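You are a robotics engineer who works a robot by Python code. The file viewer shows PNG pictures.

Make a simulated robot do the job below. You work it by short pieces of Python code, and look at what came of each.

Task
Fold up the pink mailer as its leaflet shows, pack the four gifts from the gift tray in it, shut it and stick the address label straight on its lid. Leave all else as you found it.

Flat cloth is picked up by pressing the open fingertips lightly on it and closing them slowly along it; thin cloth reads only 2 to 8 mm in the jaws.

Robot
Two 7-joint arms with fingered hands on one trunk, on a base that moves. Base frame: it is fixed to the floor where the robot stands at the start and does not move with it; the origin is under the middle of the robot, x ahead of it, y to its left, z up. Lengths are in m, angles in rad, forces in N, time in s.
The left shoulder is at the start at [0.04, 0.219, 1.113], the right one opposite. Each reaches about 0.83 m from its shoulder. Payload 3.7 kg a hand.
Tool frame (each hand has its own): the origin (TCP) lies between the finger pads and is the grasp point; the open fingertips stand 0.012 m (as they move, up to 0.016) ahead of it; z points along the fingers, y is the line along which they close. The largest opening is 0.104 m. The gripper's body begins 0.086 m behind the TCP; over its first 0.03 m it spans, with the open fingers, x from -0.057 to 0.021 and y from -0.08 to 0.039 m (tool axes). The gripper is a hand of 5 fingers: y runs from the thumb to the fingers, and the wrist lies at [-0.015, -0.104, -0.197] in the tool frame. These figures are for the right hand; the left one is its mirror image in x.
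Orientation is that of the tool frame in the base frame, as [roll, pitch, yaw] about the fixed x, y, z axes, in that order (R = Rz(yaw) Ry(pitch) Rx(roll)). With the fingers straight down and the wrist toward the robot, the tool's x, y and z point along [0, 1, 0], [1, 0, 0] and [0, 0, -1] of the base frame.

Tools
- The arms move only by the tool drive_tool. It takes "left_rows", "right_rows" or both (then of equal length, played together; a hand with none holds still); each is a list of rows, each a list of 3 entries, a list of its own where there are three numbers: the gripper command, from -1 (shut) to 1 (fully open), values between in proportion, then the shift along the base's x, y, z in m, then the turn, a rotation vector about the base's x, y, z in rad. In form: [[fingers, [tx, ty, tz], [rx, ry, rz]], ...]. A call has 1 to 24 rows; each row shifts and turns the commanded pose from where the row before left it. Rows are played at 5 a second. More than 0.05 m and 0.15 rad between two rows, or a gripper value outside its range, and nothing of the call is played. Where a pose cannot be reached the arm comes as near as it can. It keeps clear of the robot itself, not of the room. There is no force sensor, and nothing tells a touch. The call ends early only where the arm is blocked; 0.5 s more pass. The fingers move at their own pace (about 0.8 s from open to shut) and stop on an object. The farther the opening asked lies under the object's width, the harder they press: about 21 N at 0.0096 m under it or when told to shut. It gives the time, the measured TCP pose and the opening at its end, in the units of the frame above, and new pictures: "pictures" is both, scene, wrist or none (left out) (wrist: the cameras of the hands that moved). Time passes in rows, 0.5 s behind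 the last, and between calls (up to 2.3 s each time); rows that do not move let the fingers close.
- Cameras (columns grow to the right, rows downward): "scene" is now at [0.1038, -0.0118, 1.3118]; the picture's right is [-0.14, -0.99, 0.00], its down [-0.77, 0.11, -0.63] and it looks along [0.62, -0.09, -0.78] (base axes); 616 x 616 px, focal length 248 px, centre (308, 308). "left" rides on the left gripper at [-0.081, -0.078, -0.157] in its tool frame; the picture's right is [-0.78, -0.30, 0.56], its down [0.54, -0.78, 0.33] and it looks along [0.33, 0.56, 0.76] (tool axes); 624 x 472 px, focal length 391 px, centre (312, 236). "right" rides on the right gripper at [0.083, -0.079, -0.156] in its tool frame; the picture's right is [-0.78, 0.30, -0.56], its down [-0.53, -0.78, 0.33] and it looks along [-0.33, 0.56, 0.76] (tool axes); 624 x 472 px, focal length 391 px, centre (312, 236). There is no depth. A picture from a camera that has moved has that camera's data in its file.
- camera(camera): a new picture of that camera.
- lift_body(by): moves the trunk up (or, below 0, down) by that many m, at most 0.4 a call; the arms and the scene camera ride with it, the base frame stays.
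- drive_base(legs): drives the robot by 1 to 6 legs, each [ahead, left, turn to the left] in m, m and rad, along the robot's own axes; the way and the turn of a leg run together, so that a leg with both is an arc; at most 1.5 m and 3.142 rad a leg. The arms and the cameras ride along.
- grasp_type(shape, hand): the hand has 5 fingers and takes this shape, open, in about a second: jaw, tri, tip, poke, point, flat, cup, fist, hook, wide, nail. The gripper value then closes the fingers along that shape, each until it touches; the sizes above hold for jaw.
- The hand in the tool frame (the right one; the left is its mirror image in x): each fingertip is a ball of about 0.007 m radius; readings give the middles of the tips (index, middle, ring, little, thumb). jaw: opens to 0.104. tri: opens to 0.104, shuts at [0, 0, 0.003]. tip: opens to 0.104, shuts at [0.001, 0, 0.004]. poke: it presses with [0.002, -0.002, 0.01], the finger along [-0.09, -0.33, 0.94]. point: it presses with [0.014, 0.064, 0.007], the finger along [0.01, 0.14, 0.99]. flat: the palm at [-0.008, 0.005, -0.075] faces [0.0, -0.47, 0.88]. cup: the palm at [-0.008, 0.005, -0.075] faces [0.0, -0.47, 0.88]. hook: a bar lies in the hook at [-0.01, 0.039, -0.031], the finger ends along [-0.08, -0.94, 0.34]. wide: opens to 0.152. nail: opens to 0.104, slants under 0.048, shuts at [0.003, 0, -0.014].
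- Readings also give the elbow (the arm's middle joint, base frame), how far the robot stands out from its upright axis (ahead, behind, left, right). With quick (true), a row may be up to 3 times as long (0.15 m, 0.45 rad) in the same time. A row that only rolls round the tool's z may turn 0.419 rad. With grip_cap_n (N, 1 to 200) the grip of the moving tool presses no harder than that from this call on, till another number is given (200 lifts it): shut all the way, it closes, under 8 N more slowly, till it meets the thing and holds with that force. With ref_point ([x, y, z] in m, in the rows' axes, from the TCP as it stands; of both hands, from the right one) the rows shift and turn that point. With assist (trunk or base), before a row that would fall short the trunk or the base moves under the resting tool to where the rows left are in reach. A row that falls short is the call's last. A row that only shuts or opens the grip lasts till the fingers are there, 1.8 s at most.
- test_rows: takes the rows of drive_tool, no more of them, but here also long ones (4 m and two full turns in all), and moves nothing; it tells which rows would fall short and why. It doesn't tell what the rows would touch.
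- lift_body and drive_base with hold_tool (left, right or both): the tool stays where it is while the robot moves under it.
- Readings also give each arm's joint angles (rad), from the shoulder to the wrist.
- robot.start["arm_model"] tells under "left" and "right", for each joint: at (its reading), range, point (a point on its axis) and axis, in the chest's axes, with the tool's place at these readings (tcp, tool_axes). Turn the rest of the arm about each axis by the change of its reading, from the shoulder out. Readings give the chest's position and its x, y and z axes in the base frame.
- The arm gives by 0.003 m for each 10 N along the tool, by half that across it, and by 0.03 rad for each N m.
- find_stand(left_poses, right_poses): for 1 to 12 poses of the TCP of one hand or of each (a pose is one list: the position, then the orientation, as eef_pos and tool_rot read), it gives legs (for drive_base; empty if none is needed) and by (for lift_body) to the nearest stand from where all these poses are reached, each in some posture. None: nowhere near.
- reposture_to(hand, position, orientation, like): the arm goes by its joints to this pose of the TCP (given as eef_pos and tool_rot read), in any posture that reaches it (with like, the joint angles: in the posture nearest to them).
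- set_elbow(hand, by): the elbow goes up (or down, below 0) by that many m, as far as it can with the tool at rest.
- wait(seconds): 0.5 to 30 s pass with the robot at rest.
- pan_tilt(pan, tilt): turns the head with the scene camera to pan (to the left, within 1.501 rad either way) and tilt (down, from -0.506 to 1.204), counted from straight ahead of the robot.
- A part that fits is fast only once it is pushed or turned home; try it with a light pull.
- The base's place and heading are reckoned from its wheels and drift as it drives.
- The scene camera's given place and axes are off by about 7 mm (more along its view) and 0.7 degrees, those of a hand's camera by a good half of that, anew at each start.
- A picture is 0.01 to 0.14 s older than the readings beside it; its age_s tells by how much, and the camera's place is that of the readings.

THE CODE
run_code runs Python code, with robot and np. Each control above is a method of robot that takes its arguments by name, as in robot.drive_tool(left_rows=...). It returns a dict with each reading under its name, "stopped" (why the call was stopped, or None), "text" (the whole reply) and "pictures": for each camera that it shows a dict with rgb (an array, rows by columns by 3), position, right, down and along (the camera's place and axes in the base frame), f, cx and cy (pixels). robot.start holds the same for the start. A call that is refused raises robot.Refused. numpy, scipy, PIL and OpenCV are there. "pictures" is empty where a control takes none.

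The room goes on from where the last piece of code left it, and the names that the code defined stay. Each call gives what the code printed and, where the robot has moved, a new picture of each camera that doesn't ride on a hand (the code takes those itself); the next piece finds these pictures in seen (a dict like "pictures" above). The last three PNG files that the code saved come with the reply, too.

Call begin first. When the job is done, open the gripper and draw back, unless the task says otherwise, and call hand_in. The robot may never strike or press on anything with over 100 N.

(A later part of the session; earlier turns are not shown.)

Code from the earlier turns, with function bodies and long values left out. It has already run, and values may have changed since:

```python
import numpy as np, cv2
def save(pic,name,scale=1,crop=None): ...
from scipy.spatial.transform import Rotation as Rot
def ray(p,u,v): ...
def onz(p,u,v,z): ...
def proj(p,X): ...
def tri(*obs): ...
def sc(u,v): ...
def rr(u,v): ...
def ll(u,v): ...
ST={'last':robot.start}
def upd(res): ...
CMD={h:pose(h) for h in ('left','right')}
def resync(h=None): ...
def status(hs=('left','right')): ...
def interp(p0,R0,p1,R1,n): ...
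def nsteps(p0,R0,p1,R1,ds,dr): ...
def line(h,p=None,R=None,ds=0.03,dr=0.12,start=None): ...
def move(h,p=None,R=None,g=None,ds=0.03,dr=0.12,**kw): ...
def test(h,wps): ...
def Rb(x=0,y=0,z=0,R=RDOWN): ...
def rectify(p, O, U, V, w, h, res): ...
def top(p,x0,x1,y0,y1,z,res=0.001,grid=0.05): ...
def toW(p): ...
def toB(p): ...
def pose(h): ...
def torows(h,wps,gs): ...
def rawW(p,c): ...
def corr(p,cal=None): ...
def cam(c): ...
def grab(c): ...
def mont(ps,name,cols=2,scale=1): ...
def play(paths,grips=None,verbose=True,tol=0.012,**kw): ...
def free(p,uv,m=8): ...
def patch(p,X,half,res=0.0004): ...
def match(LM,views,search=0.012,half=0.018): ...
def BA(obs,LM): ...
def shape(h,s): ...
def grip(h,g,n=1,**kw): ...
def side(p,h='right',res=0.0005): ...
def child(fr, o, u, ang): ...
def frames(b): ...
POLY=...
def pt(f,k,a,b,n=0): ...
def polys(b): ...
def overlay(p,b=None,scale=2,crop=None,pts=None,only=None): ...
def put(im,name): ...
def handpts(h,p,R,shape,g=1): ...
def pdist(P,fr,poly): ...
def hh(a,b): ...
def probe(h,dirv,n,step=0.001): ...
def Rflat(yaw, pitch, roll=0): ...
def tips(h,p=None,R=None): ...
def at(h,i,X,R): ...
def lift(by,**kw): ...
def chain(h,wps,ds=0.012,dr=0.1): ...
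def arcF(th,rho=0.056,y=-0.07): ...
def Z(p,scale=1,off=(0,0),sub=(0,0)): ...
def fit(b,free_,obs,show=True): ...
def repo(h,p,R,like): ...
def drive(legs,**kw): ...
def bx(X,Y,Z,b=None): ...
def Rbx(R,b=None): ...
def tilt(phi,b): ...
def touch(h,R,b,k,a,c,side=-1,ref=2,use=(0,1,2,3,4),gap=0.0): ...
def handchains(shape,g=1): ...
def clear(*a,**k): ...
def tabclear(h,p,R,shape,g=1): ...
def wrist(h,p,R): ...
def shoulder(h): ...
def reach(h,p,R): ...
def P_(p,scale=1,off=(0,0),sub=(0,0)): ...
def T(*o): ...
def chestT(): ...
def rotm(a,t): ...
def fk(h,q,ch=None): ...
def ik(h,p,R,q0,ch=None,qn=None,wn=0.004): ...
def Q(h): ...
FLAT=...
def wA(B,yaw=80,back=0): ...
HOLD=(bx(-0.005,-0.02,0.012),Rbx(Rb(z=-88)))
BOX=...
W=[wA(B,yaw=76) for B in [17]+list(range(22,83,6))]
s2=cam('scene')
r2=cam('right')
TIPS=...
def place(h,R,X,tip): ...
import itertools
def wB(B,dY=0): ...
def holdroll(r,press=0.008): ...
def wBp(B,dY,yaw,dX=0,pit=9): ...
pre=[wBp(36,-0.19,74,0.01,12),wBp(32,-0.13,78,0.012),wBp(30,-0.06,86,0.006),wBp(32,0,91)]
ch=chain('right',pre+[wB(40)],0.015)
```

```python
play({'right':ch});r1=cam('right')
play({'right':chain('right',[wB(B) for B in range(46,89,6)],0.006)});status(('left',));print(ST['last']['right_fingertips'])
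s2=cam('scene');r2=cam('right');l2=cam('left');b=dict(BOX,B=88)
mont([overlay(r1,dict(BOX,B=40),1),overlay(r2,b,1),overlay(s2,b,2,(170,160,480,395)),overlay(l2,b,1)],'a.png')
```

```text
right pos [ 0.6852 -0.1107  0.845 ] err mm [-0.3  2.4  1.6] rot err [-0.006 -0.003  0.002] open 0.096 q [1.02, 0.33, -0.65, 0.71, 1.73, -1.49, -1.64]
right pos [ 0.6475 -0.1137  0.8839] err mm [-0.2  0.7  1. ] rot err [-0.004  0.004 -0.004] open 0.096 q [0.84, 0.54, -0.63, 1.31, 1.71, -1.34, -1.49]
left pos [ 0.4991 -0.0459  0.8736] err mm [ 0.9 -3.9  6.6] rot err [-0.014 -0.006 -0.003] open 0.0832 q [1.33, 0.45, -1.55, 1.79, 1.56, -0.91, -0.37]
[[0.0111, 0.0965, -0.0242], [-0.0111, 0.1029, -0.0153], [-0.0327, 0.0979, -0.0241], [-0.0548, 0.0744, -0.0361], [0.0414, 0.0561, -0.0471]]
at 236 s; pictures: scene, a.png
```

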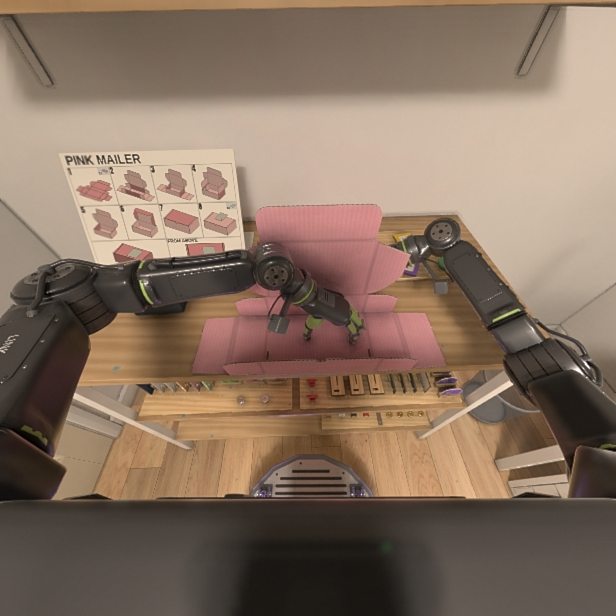

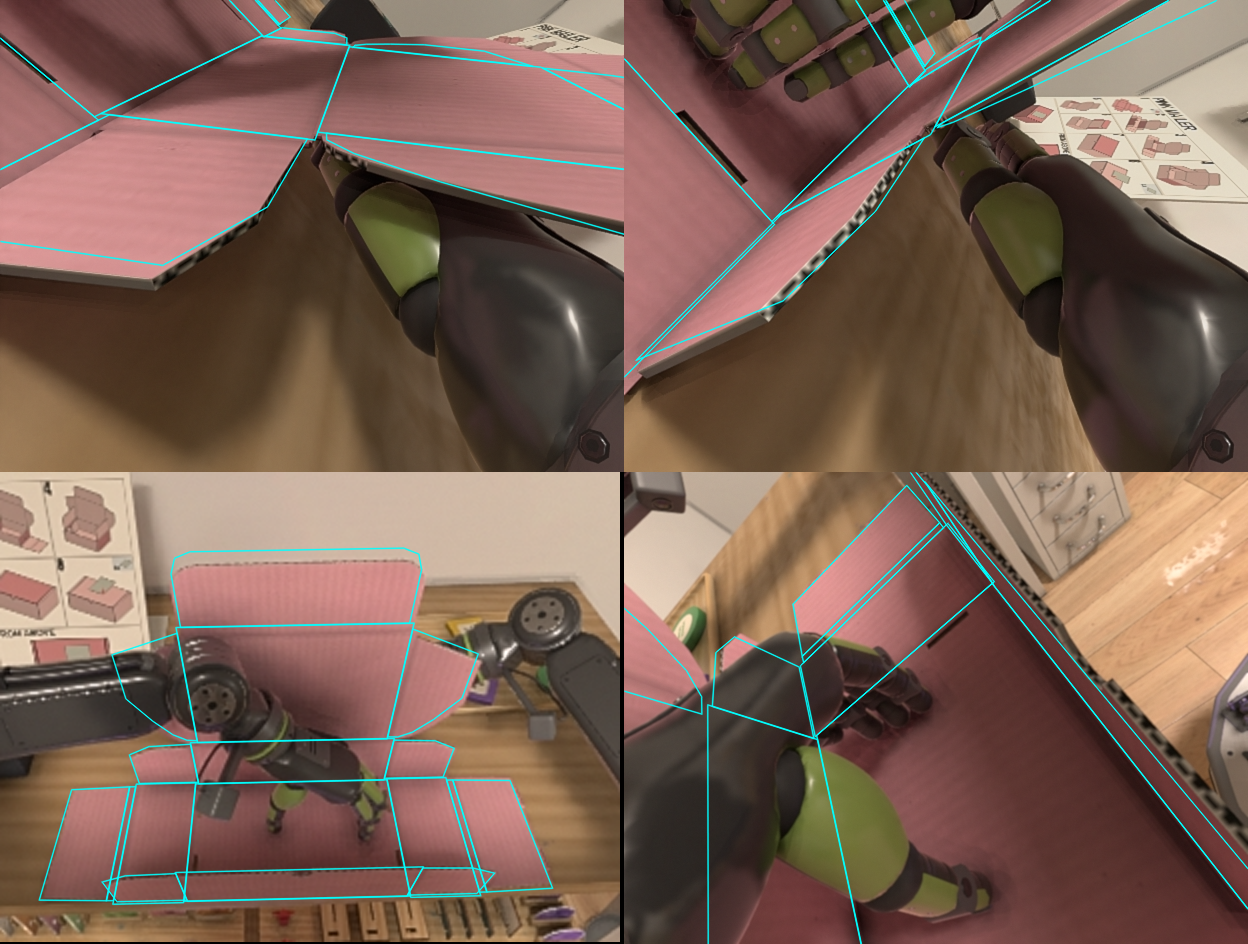

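```python
play({'left':chain('left',[holdroll(r_,0.007) for r_ in range(5,36,5)],0.01)});print(ST['last']['left_fingertips'])
play({'right':chain('right',[wB(B) for B in range(92,117,6)],0.005)});status(('left',));print(ST['last']['left_fingertips'])
s2=cam('scene');r2=cam('right');l2=cam('left');b=dict(BOX,B=115,lid=4)
mont([overlay(r2,b,1),overlay(s2,b,2,(170,200,480,435)),overlay(l2,b,1)],'a.png')
```

```text
left pos [ 0.4914 -0.0436  0.8746] err mm [-3.9 -1.8  5.6] rot err [-0.024 -0.001 -0.012] open 0.0824 q [1.22, 0.53, -1.63, 2.19, 0.53, -0.91, 0.06]
[[-0.0053, 0.0496, 0.0047], [0.0116, 0.0485, 0.0032], [0.0276, 0.0498, -0.0002], [0.0429, 0.0502, -0.0157], [0.0003, -0.05, 0.0029]]
right pos [ 0.6234 -0.1138  0.8901] err mm [ 1.1 -0.1 -0.4] rot err [ 0.004  0.005 -0.005] open 0.096 q [0.72, 0.62, -0.59, 1.54, 1.68, -1.25, -1.52]
left pos [ 0.4927 -0.044   0.8767] err mm [-2.6 -2.1  7.7] rot err [-0.028  0.    -0.009] open 0.0817 q [1.21, 0.53, -1.63, 2.19, 0.52, -0.91, 0.07]
[[-0.0062, 0.0495, 0.0038], [0.0116, 0.0485, 0.0032], [0.0276, 0.0498, -0.0002], [0.0429, 0.0502, -0.0157], [0.0, -0.0489, 0.0031]]
at 240 s; pictures: scene, a.png
```

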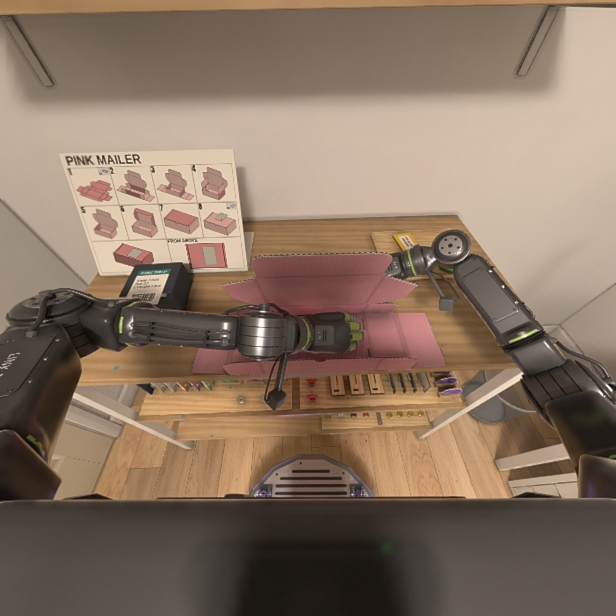

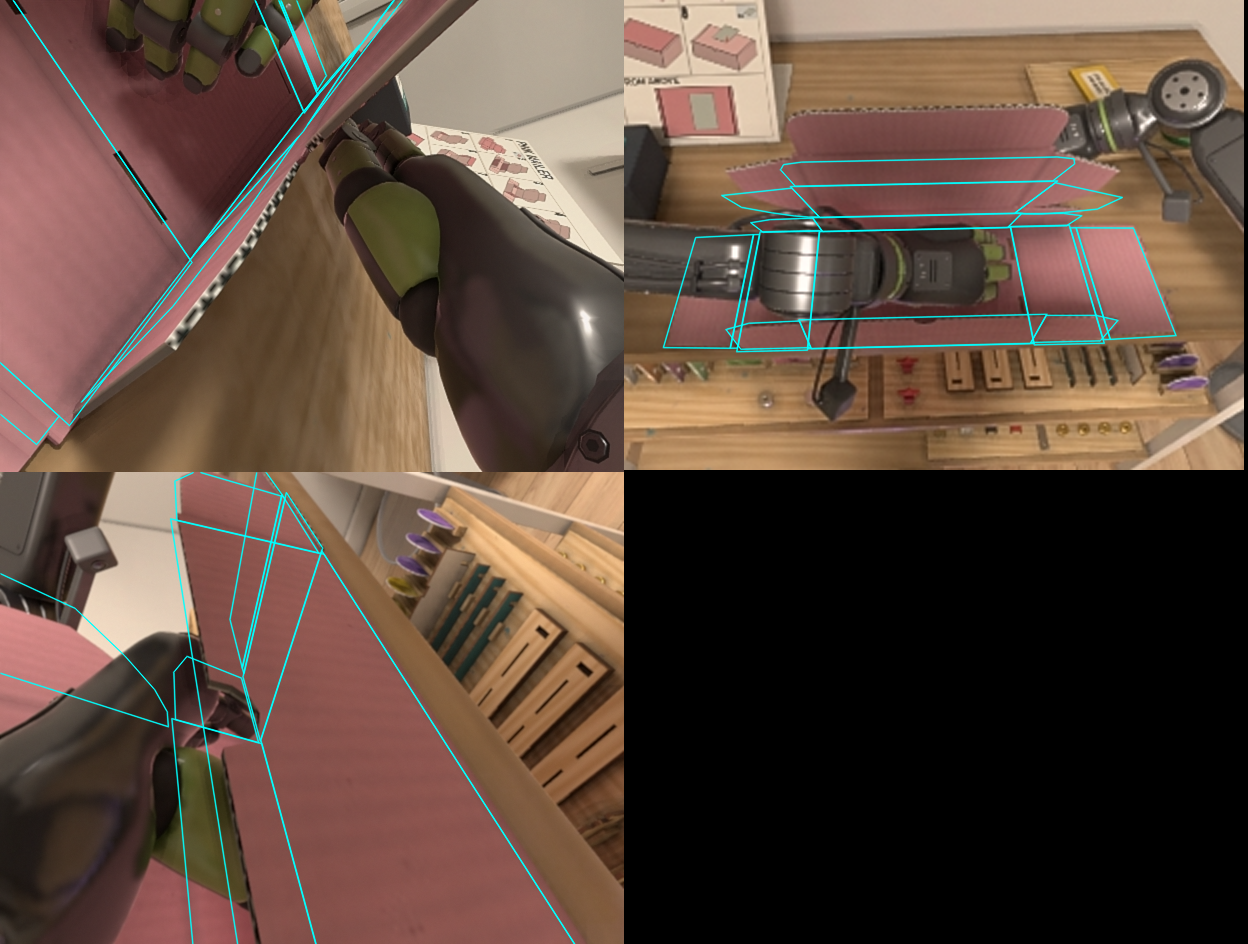

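```python
print(ST['last']['right_fingertips'])
play({'right':chain('right',[wB(B) for B in range(120,137,4)],0.005)});status(('left',));print(ST['last']['right_fingertips'])
s2=cam('scene');r2=cam('right');b=dict(BOX,B=127,lid=2)
mont([overlay(r2,b,1),overlay(s2,b,2,(170,200,480,435))],'a.png')
```

```text
[[0.0111, 0.0965, -0.0242], [-0.011, 0.1007, -0.0138], [-0.0327, 0.0979, -0.0241], [-0.0548, 0.0744, -0.0361], [0.0326, 0.0591, -0.0478]]
right pos [ 0.6051 -0.1132  0.8851] err mm [1.3 0.5 2.1] rot err [ 0.001  0.007 -0.004] open 0.096 q [0.66, 0.66, -0.57, 1.63, 1.67, -1.21, -1.53]
left pos [ 0.4925 -0.0439  0.8769] err mm [-2.8 -2.1  7.9] rot err [-0.029  0.    -0.009] open 0.0824 q [1.21, 0.53, -1.63, 2.19, 0.52, -0.91, 0.07]
[[0.0111, 0.0965, -0.0242], [-0.0106, 0.1027, -0.0149], [-0.0327, 0.0979, -0.0241], [-0.0548, 0.0744, -0.0361], [0.0316, 0.0593, -0.0474]]
at 241 s; pictures: scene, a.png
```

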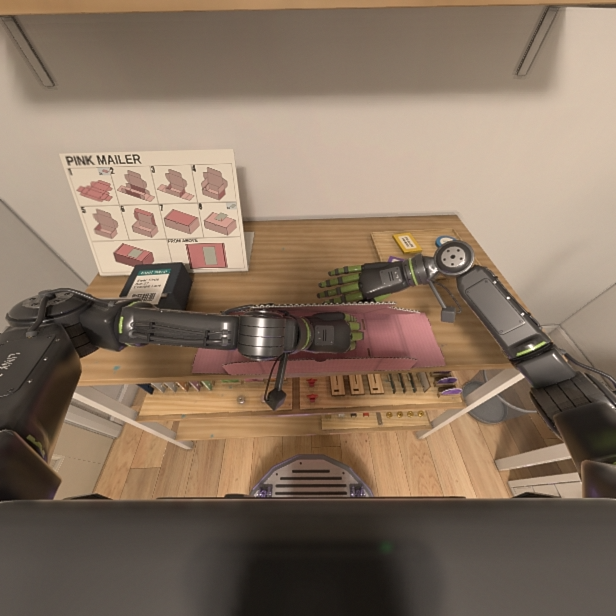

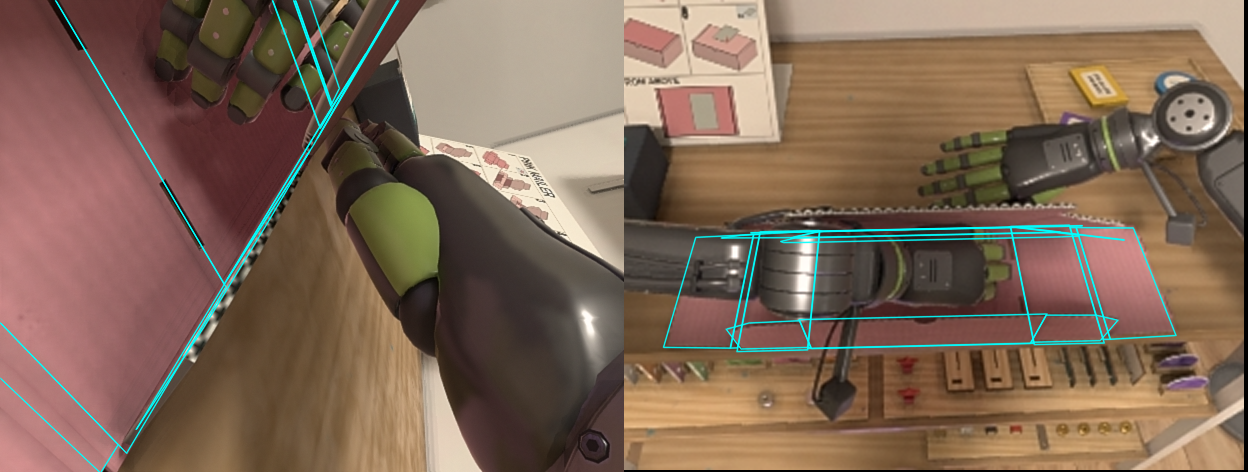

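```python
def wB2(B):
    p,R=wB(136);f0=frames(dict(BOX,B=126));f1=frames(dict(BOX,B=B-10))
    return p+pt(f1,'B',0.066,0,-0.009)-pt(f0,'B',0.066,0,-0.009),R
play({'right':chain('right',[wB2(140),wB2(145)],0.004)+[wB2(145)]*8});status(('left',));print(ST['last']['right_fingertips'])
s1=cam('scene');r1=cam('right')
play({'right':chain('right',[wB(B) for B in range(130,75,-6)],0.008)})
s2=cam('scene');r2=cam('right');b=dict(BOX,B=88,lid=2)
mont([overlay(r1,dict(BOX,B=130),1),overlay(s1,dict(BOX,B=130),2,(170,200,480,435)),overlay(r2,b,1),overlay(s2,b,2,(170,160,480,395))],'a.png')
```

```text
right pos [ 0.597  -0.1144  0.8795] err mm [ 1.9 -0.5  2.2] rot err [ 0.001  0.012 -0.011] open 0.096 q [0.63, 0.67, -0.57, 1.67, 1.66, -1.2, -1.52]
left pos [ 0.4922 -0.0441  0.8768] err mm [-3.1 -2.3  7.8] rot err [-0.03  -0.008 -0.011] open 0.0824 q [1.21, 0.53, -1.63, 2.19, 0.51, -0.91, 0.07]
[[0.0111, 0.0965, -0.0242], [-0.0106, 0.1027, -0.0149], [-0.0327, 0.0979, -0.0241], [-0.0548, 0.0744, -0.0361], [0.029, 0.0595, -0.0479]]
right pos [ 0.657  -0.1146  0.8751] err mm [-0.9 -0.1 -0. ] rot err [-0.004 -0.003 -0.   ] open 0.096 q [0.88, 0.49, -0.63, 1.18, 1.71, -1.39, -1.51]
at 248 s; pictures: scene, a.png
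```

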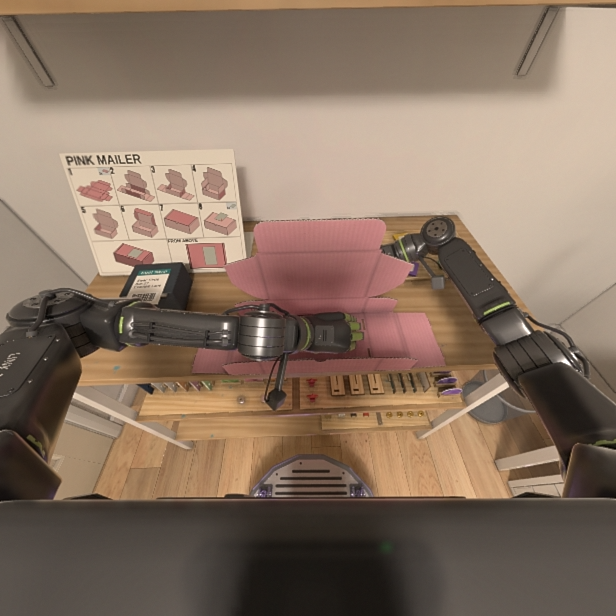

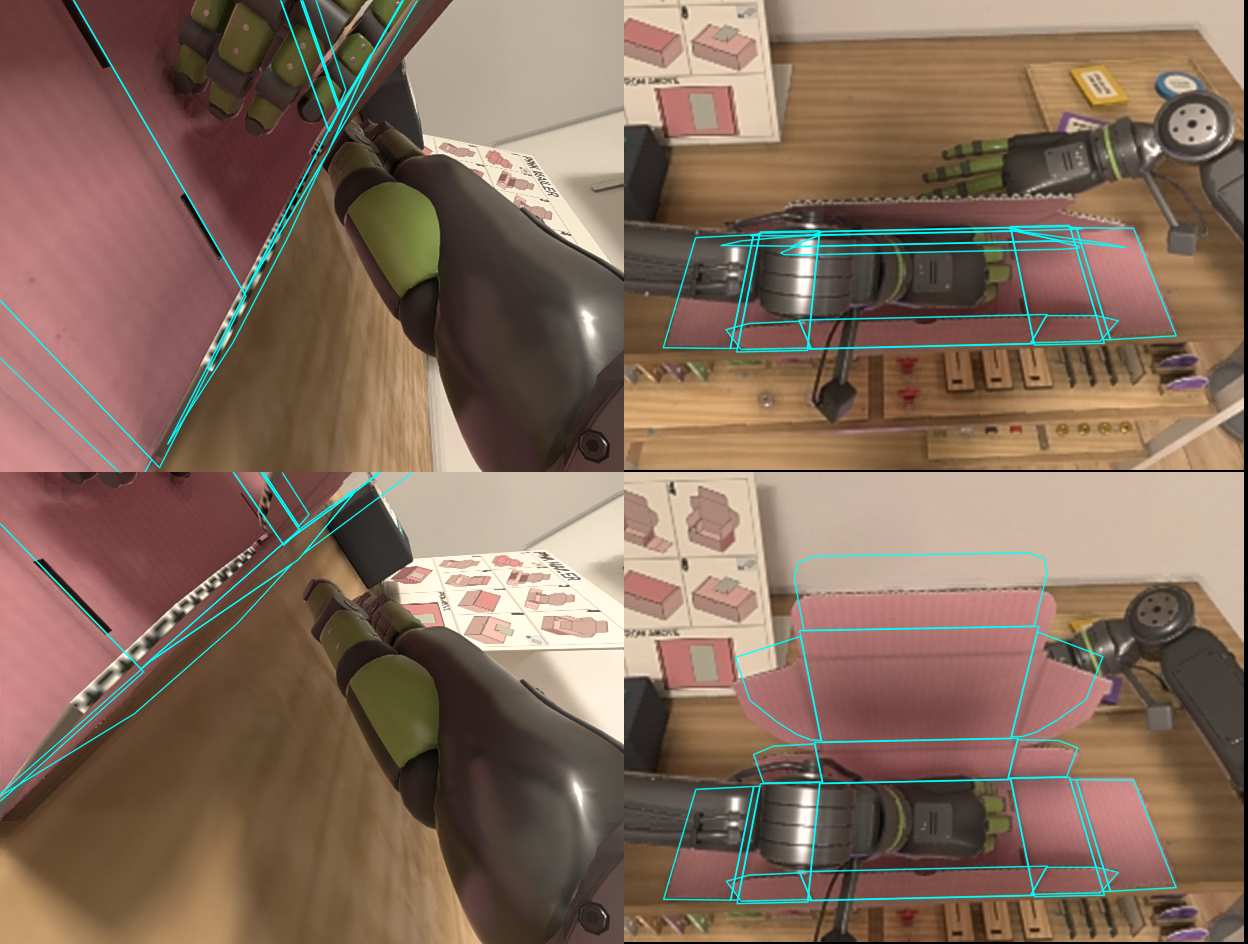

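```python
p,R=CMD['right']
play({'right':chain('right',[(p+[-0.01,-0.10,0.02],Rbx(Rflat(85,14,-10))),(p+[-0.06,-0.22,0.06],Rbx(Rflat(70,15,0)))],0.025)})
p,R=CMD['left'];play({'left':chain('left',[(p+[0,0,0.015],R),(p+[-0.01,0.02,0.10],Rb(z=-88,y=-20)),(np.array([0.47,0.20,1.03]),Rb(z=-70))],0.02)})
s2=cam('scene');r2=cam('right');l2=cam('left');b=dict(BOX,B=96,lid=2)
put(overlay(s2,b,4,(170,190,470,400)),'a.png');mont([overlay(l2,b,1),overlay(r2,b,1)],'b.png')
```

```text
right pos [ 0.597  -0.3353  0.9369] err mm [-0.9 -0.8  1.8] rot err [ 0.001 -0.001  0.002] open 0.096 q [0.71, 1.0, -0.42, 1.36, 1.93, -1.43, -1.15]
left pos [0.4681 0.2016 1.0294] err mm [-1.9  1.6 -0.6] rot err [-0.003  0.001 -0.002] open 0.0827 q [1.59, 1.28, -1.34, 2.17, 1.93, -1.16, -0.34]
at 255 s; pictures: scene, a.png, b.png
```

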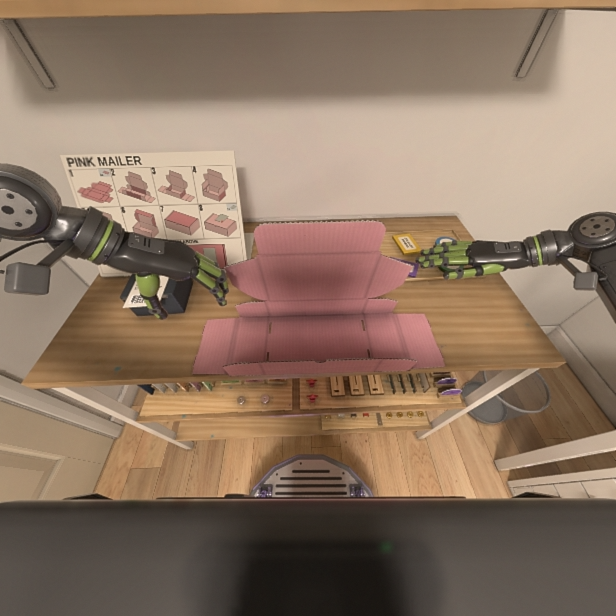

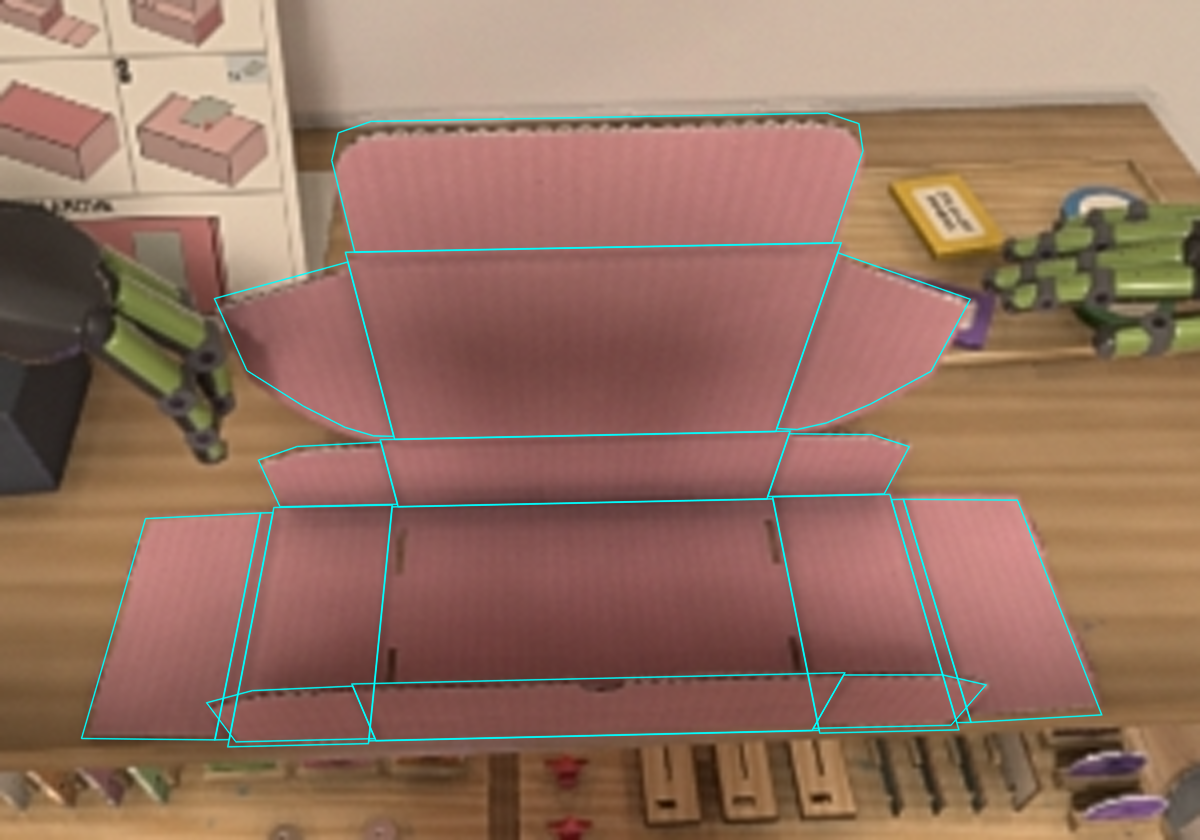

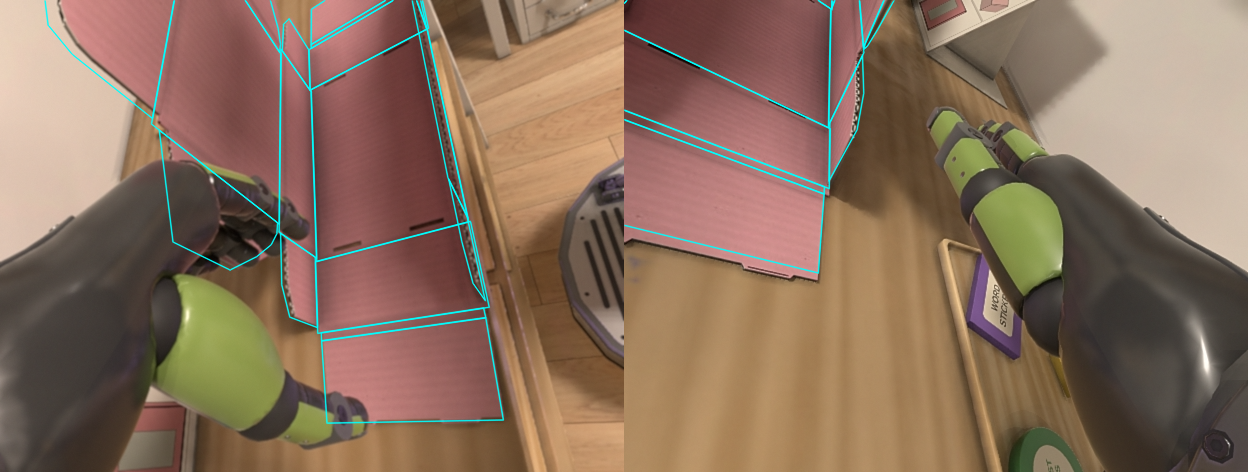

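```python
BOX.update(B=96.5,lid=2.5)
HOLD=(bx(0.005,0.03,0.012),Rbx(Rb(z=-88)))
h=holdroll(22,0.005)
print(clear('left',*holdroll(22,0),'jaw',.6,BOX,0.02))
Rr=Rbx(Rflat(48,8))
def wP(B,lid): return touch('right',Rr,dict(BOX,B=B,lid=lid),'lid',0.09,-0.055,side=1,use=(0,1,2,3))
WP=[wP(104,6)]+[wP(96.5-d,2.5-0.57*d) for d in (0,5,10,15,20)]
for w,d in zip(WP[1:],(0,5,10,15,20)): print(np.round(w[0],3),clear('right',*w,'flat',1,dict(BOX,B=96.5-d,lid=2.5-.57*d),0.02),reach('right',*w),hh(('right',*w,'flat'),('left',*h,'jaw',.6)))
pre=[(np.array([0.47,-0.30,0.97]),Rbx(Rflat(58,10)))]
test('right',pre+WP)
```

```text
{'base': -0.1}
[ 0.466 -0.109  0.962] {'lid': 0.5, 'DR': 10.2} 0.231 49.3
[ 0.485 -0.109  0.964] {'lid': 0.5, 'DR': 10.2} 0.248 54.5
[ 0.504 -0.108  0.965] {'lid': 0.4, 'DR': 10.1} 0.266 61.9
[ 0.522 -0.108  0.963] {'lid': 0.1, 'DR': 9.9} 0.285 62.2
[ 0.54  -0.108  0.958] {'lid': -0.3, 'DR': 9.7} 0.303 62.4
right hand would fall short: row 2 (row 2: joint 4 at its end (1 is at the shoulder); short by 0.036 m and 0.035 rad; another posture of the arm reaches the last pose; with assist the robot looks for a place from which the rows are in reach)
right fingertips at the last pose, as now bent (base frame): [[0.692, -0.291, 1.02], [0.716, -0.295, 1.014], [0.73, -0.313, 1.02], [0.734, -0.347, 1.022], [0.643, -0.312, 1.025]]
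at 255 s; pictures: scene
```

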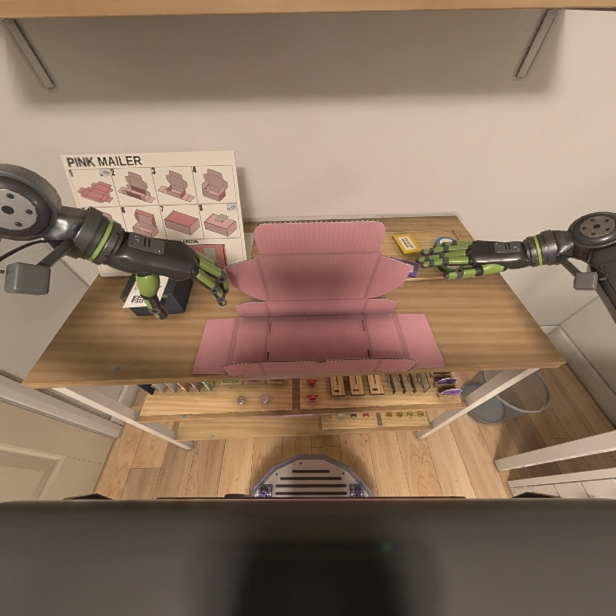

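```python
Rr=Rbx(Rflat(62,4))
def wP(B,lid): return touch('right',Rr,dict(BOX,B=B,lid=lid),'lid',0.085,-0.05,side=1,use=(0,1,2,3))
WP=[wP(101,4)]+[wP(96.5-d,2.5-0.55*d) for d in (0,5,10,15,20)]
for w,d in zip(WP[1:],(0,5,10,15,20)): print(np.round(w[0],3),clear('right',*w,'flat',1,dict(BOX,B=96.5-d,lid=2.5-.55*d),0.02),reach('right',*w),hh(('right',*w,'flat'),('left',*h,'jaw',.6)))
pre=[(np.array([0.52,-0.33,0.97]),Rbx(Rflat(66,8))),(WP[0][0]+[-0.005,-0.12,0],Rr)]
r_=test('right',pre+WP)
if 'every row' in r_['text']:
    play({'left':chain('left',[(np.array([0.46,0.06,1.0]),Rb(z=-88,y=-15)),(h[0]+[0,0,0.05],h[1]),(h[0]+[0,0,0.012],h[1])],0.02)});move('left',*h,ds=0.005)
    play({'right':chain('right',pre+WP[:1],0.02)})
    play({'right':chain('right',WP[1:],0.008)+[WP[-1]]*5});s1=cam('scene')
    play({'right':chain('right',WP[::-1],0.012)});s2=cam('scene');r2=cam('right')
    mont([overlay(s1,dict(BOX,B=76,lid=-9),2,(170,150,480,395)),overlay(s2,dict(BOX,B=90,lid=0),2,(170,150,480,395))],'a.png')
```

```text
[ 0.474 -0.118  0.95 ] {'lid': -0.2, 'DR': 11.1} 0.284 47.0
[ 0.491 -0.117  0.954] {'lid': -0.7, 'DR': 11.2} 0.299 49.6
[ 0.509 -0.117  0.955] {'lid': -1.2, 'DR': 11.2} 0.315 54.7
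[ 0.527 -0.117  0.954] {'lid': -1.7, 'DR': 11.0} 0.332 62.1
[ 0.545 -0.116  0.951] {'lid': -2.1, 'DR': 10.6} 0.35 67.8
every row is in reach
right fingertips at the last pose, as now bent (base frame): [[0.678, -0.297, 1.018], [0.703, -0.294, 1.013], [0.721, -0.31, 1.019], [0.733, -0.342, 1.019], [0.636, -0.33, 1.02]]
left pos [0.4973 0.0147 0.8832] err mm [-0.5  0.8  0.4] rot err [-0.    -0.002 -0.001] open 0.0827 q [1.35, 0.69, -1.63, 2.19, 0.91, -0.86, 0.03]
left pos [0.498  0.0126 0.8742] err mm [ 0.3 -1.3  3.4] rot err [-0.014 -0.007 -0.005] open 0.0822 q [1.32, 0.69, -1.64, 2.18, 0.88, -0.84, 0.02]
right pos [ 0.4583 -0.1162  0.9462] err mm [-1.7  1.9 -0. ] rot err [-0.005 -0.003  0.002] open 0.096 q [0.26, 1.15, -0.43, 2.37, 1.47, -0.65, -0.32]
right pos [ 0.5458 -0.1159  0.9509] err mm [ 0.4  0.2 -0.1] rot err [-0.005 -0.003  0.002] open 0.096 q [0.52, 0.93, -0.53, 2.07, 1.54, -0.84, -0.45]
right pos [ 0.4589 -0.1189  0.9455] err mm [-1.1 -0.8 -0.7] rot err [-0.005 -0.003  0.   ] open 0.096 q [0.24, 1.16, -0.43, 2.37, 1.48, -0.65, -0.33]
at 270 s; pictures: scene, a.png
```

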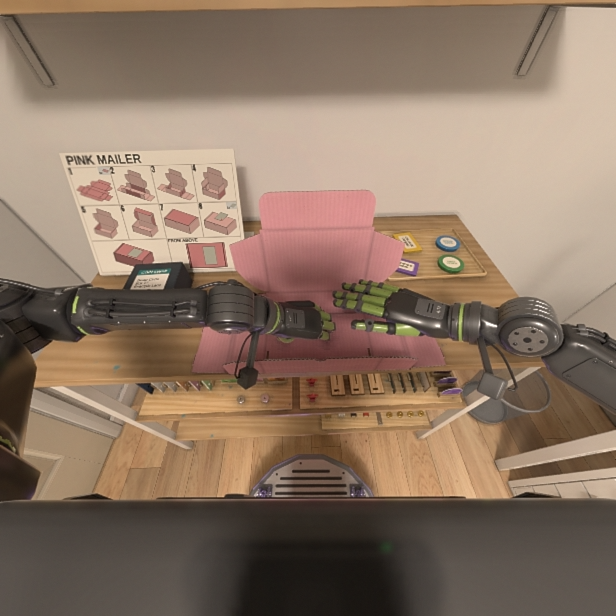

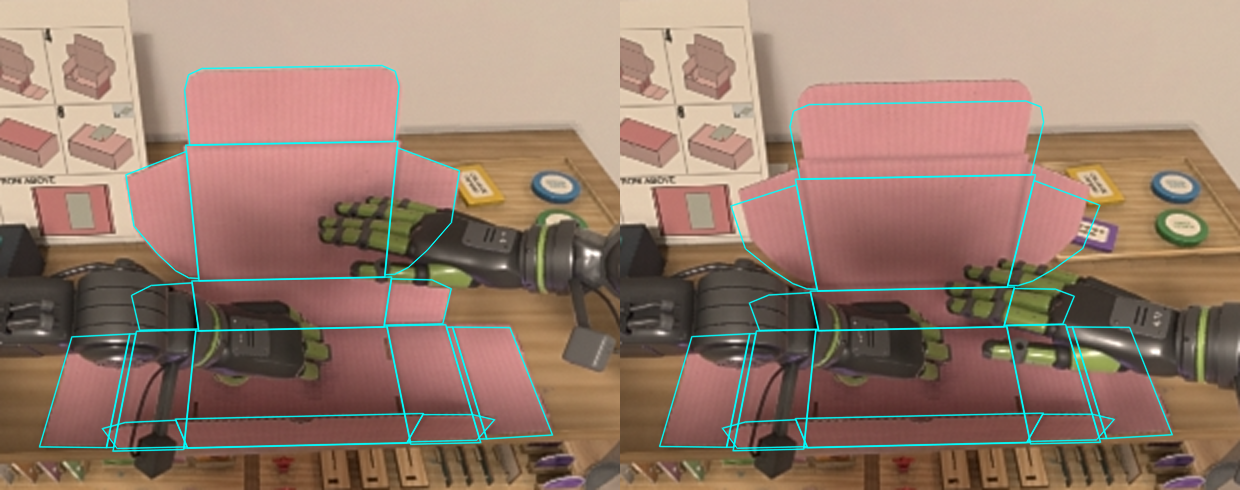

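```python
play({'right':chain('right',[pre[1],(np.array([0.50,-0.33,1.0]),Rbx(Rflat(75,20)))],0.025)})
shape('right','point')
s2=cam('scene');r2=cam('right');b=dict(BOX,B=85,lid=-4)
put(overlay(r2,b,2,(0,0,624,472)),'a.png');put(overlay(s2,b,3,(170,170,470,400)),'b.png')
```

```text
right pos [ 0.4993 -0.3312  1.0001] err mm [-0.7 -1.2  0.1] rot err [ 0.003 -0.005  0.004] open 0.096 q [-0.46, 1.76, 0.39, 1.76, 2.55, -1.12, -1.32]
point 0.0001 [[0.0132, 0.0674, -0.001], [-0.01, -0.0068, -0.0544], [-0.0253, -0.0111, -0.0569], [-0.0369, -0.01, -0.0623], [0.0178, 0.0339, -0.0283]] [ 0.4992 -0.331   1.0003]
at 274 s; pictures: scene, a.png, b.png
```

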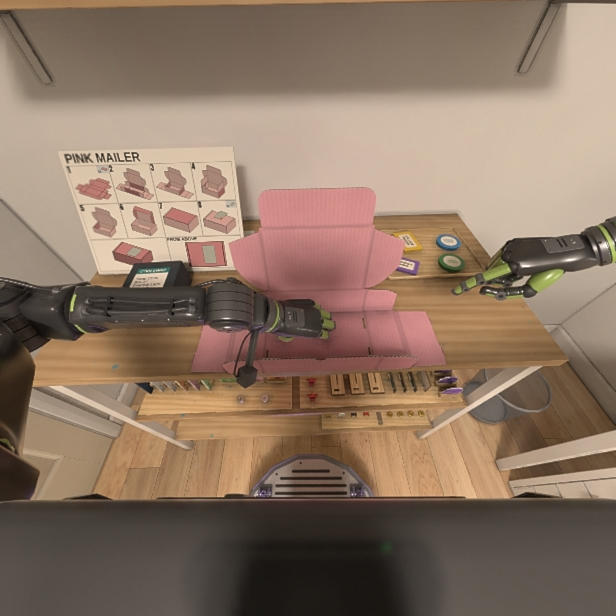

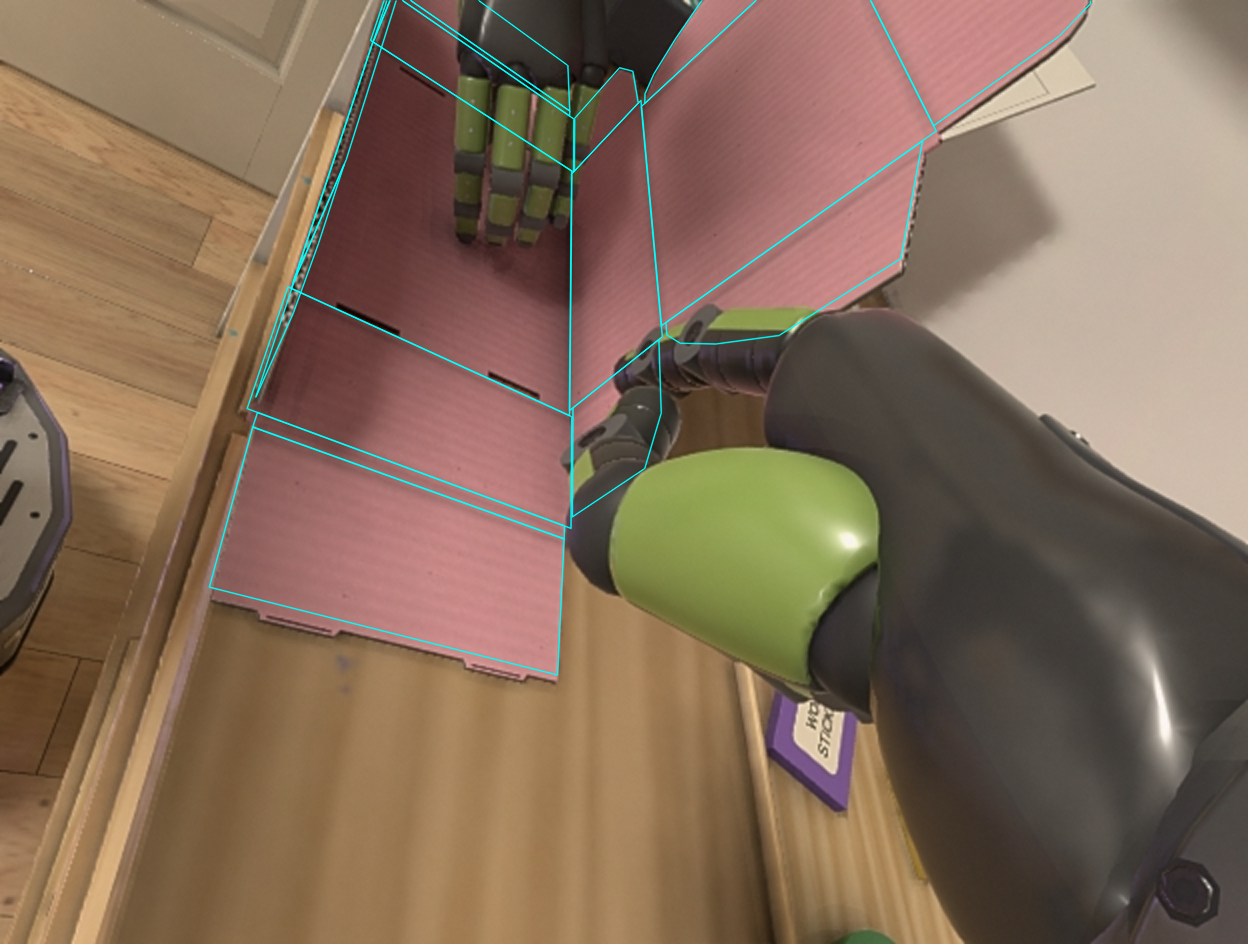

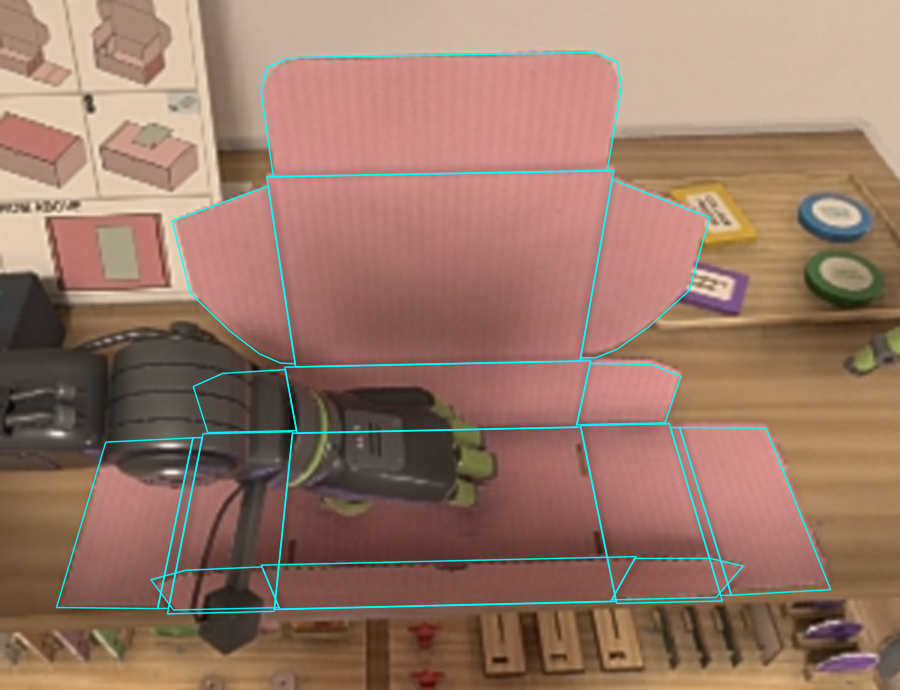

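```python
BOX.update(B=85,lid=-4,DR=6)
PT=[0.0135,0.067,-0.001]
def wEar(k,ang,t=0.05,s=0.032,gap=0.0,pit=5,yaw=None):
    h='right' if k[1]=='R' else 'left';sg=1 if h=='right' else -1
    f=frames(dict(BOX,**{k:ang}));c=s*np.sign(POLY[k][2][1])
    if yaw is None: yaw=np.interp(ang,[0,90,130],[68,82,88] if k[0]=='F' else [98,92,88])
    return place(h,Rbx(Rflat(sg*yaw,pit)),pt(f,k,t,c,-0.009-gap),PT)
for k in('FR','BR'):
    for a in (0,30,60,90,128):
        w=wEar(k,a);print(k,a,np.round(w[0],3),clear('right',*w,'point',1,dict(BOX,**{k:a}),0.02),tabclear('right',*w,'point'),reach('right',*w),hh(('right',*w,'point'),('left',*CMD['left'],'jaw',.6)))
w0=(wEar('FR',0,gap=0.015)[0]+[0,-0.07,0.08],wEar('FR',0)[1])
q,e=ik('right',*w0,[0.4,1.0,-0.4,2.0,1.6,-0.9,-0.6]);print(np.round(q,2),e)
```

```text
FR 0 [ 0.404 -0.242  0.863] {'FR': 0.2} 29.6 0.329 147.9
FR 30 [ 0.435 -0.24   0.865] {'FR': 1.0} 25.7 0.36 133.7
FR 60 [ 0.461 -0.225  0.866] {'FR': 1.0} 27.0 0.384 111.5
FR 90 [ 0.477 -0.2    0.867] {'FR': 0.8} 27.6 0.397 85.5
FR 128 [ 0.477 -0.167  0.866] {'FR': 0.3} 27.3 0.401 57.7
BR 0 [ 0.61  -0.234  0.863] {'BR': -0.5} 23.9 0.569 134.9
BR 30 [ 0.582 -0.234  0.865] {'BR': 0.2} 26.2 0.538 125.7
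BR 60 [ 0.558 -0.22   0.867] {'BR': 0.6} 28.1 0.506 107.3
BR 90 [ 0.544 -0.197  0.868] {'BR': 0.9} 29.1 0.48 82.3
BR 128 [ 0.544 -0.165  0.868] {'B': 13.9, 'BR': 1.0, 'DR': 13.7} 28.6 0.461 50.6
[-0.31  0.73  0.74  2.09  1.98 -1.62 -0.98] 0.00017555630006432823
at 274 s; pictures: none, as the robot has not moved
```

```python
def swivels(h,p,R,n=12):
    out=[]
    for j1,j2,j3 in [(1.6,0.8,-1.4),(1.0,1.0,-0.8),(0.4,1.0,-0.3),(0,0.8,0.2),(1.3,1.3,-1.0),(0.7,0.6,-0.6)]:
        for wr in ([1.5,-1.0,0],[-1.5,1.0,0],[1.5,-1,-2],[1.5,-1,2]):
            q,e=ik(h,p,R,[j1,j2,j3,1.8]+wr,wn=0.002)
            if e<0.002 and not any(np.abs(q-o).max()<0.25 for o in out): out.append(q)
    for q in out: print(np.round(q,2),'elbow',np.round(fk(h,q)[2][3],2))
    return out
qs=swivels('right',*w0)
WF=[wEar('FR',0,gap=0.015)]+[wEar('FR',a) for a in range(0,129,8)]
test('right',[w0]+WF)
```

```text
[ 1.92  1.96 -2.09  2.09  2.46 -1.05 -1.41] elbow [ 0.05 -0.52  1.1 ]
[ 1.28  1.89 -1.64  2.09 -0.42  0.92  1.48] elbow [ 0.07 -0.53  1.17]
[ 1.51  1.9  -1.81  2.09  2.63 -0.95 -1.57] elbow [ 0.06 -0.53  1.15]
[ 2.41  2.13 -2.34  2.09  2.22 -1.26 -1.19] elbow [ 0.05 -0.5   1.02]
[ 0.79  1.91 -1.28  2.09 -0.2   0.87  1.27] elbow [ 0.08 -0.53  1.21]
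[ 1.04  1.89 -1.46  2.09  2.83 -0.89 -1.76] elbow [ 0.07 -0.53  1.19]
[-0.23  0.66  0.75  2.09  1.93 -1.72 -0.94] elbow [ 0.1  -0.43  0.91]
[ 0.44  1.96 -1.04  2.09 -0.    0.85  1.08] elbow [ 0.11 -0.52  1.25]
[-0.66  0.97  0.78  2.09 -0.96  1.31  1.99] elbow [ 0.05 -0.49  1.01]
[-0.48  0.85  0.74  2.09  2.07 -1.46 -1.06] elbow [ 0.07 -0.47  0.97]
[-0.02  0.48  0.81  2.09  1.81 -1.98 -0.85] elbow [ 0.15 -0.38  0.87]
every row is in reach
right fingertips at the last pose, as now bent (base frame): [[0.582, -0.372, 0.899], [0.615, -0.458, 0.912], [0.63, -0.462, 0.913], [0.643, -0.462, 0.918], [0.582, -0.413, 0.907]]
at 274 s; pictures: scene
```

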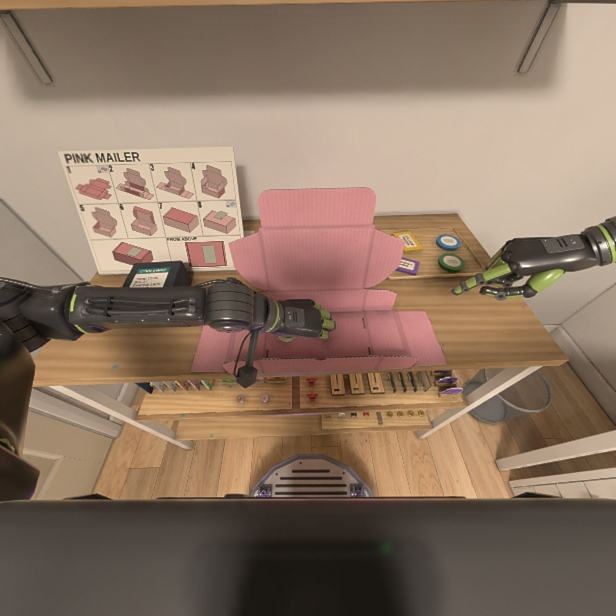

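```python
play({'right':chain('right',[w0,(WF[0][0]+[0,-0.03,0.0],WF[0][1]),WF[0]],0.02)})
play({'right':chain('right',WF[1:],0.008)});r1=cam('right');s1=cam('scene');print(ST['last']['right_fingertips'][0])
play({'right':chain('right',[wEar('FR',a) for a in range(120,59,-10)]+[(wEar('FR',60)[0]+[0,-0.05,0.06],wEar('FR',60)[1])],0.012)})
r2=cam('right');s2=cam('scene')
mont([overlay(r1,dict(BOX,FR=128),1),overlay(s1,dict(BOX,FR=128),4,(300,280,456,398)),overlay(r2,dict(BOX,FR=90),1),overlay(s2,dict(BOX,FR=90),4,(300,280,456,398))],'a.png')
```

```text
right pos [ 0.3867 -0.2432  0.8633] err mm [-2.2 -0.5  0.8] rot err [-0.005 -0.    -0.001] open 0.0001 q [-0.57, 0.81, 0.43, 2.18, 1.9, -1.16, -1.18]
right pos [ 0.4749 -0.1663  0.8673] err mm [-1.9  0.4  0.9] rot err [-0.006  0.001 -0.003] open 0.0958 q [0.22, 0.79, -0.23, 1.86, 1.85, -1.34, -1.16]
[0.0143, 0.062, -0.0008]
right pos [ 0.4592 -0.2743  0.9268] err mm [-1.9  0.3  0.7] rot err [-0.001 -0.001  0.002] open 0.0 q [-0.07, 1.02, 0.19, 1.9, 2.09, -1.35, -1.16]
at 287 s; pictures: scene, a.png
```

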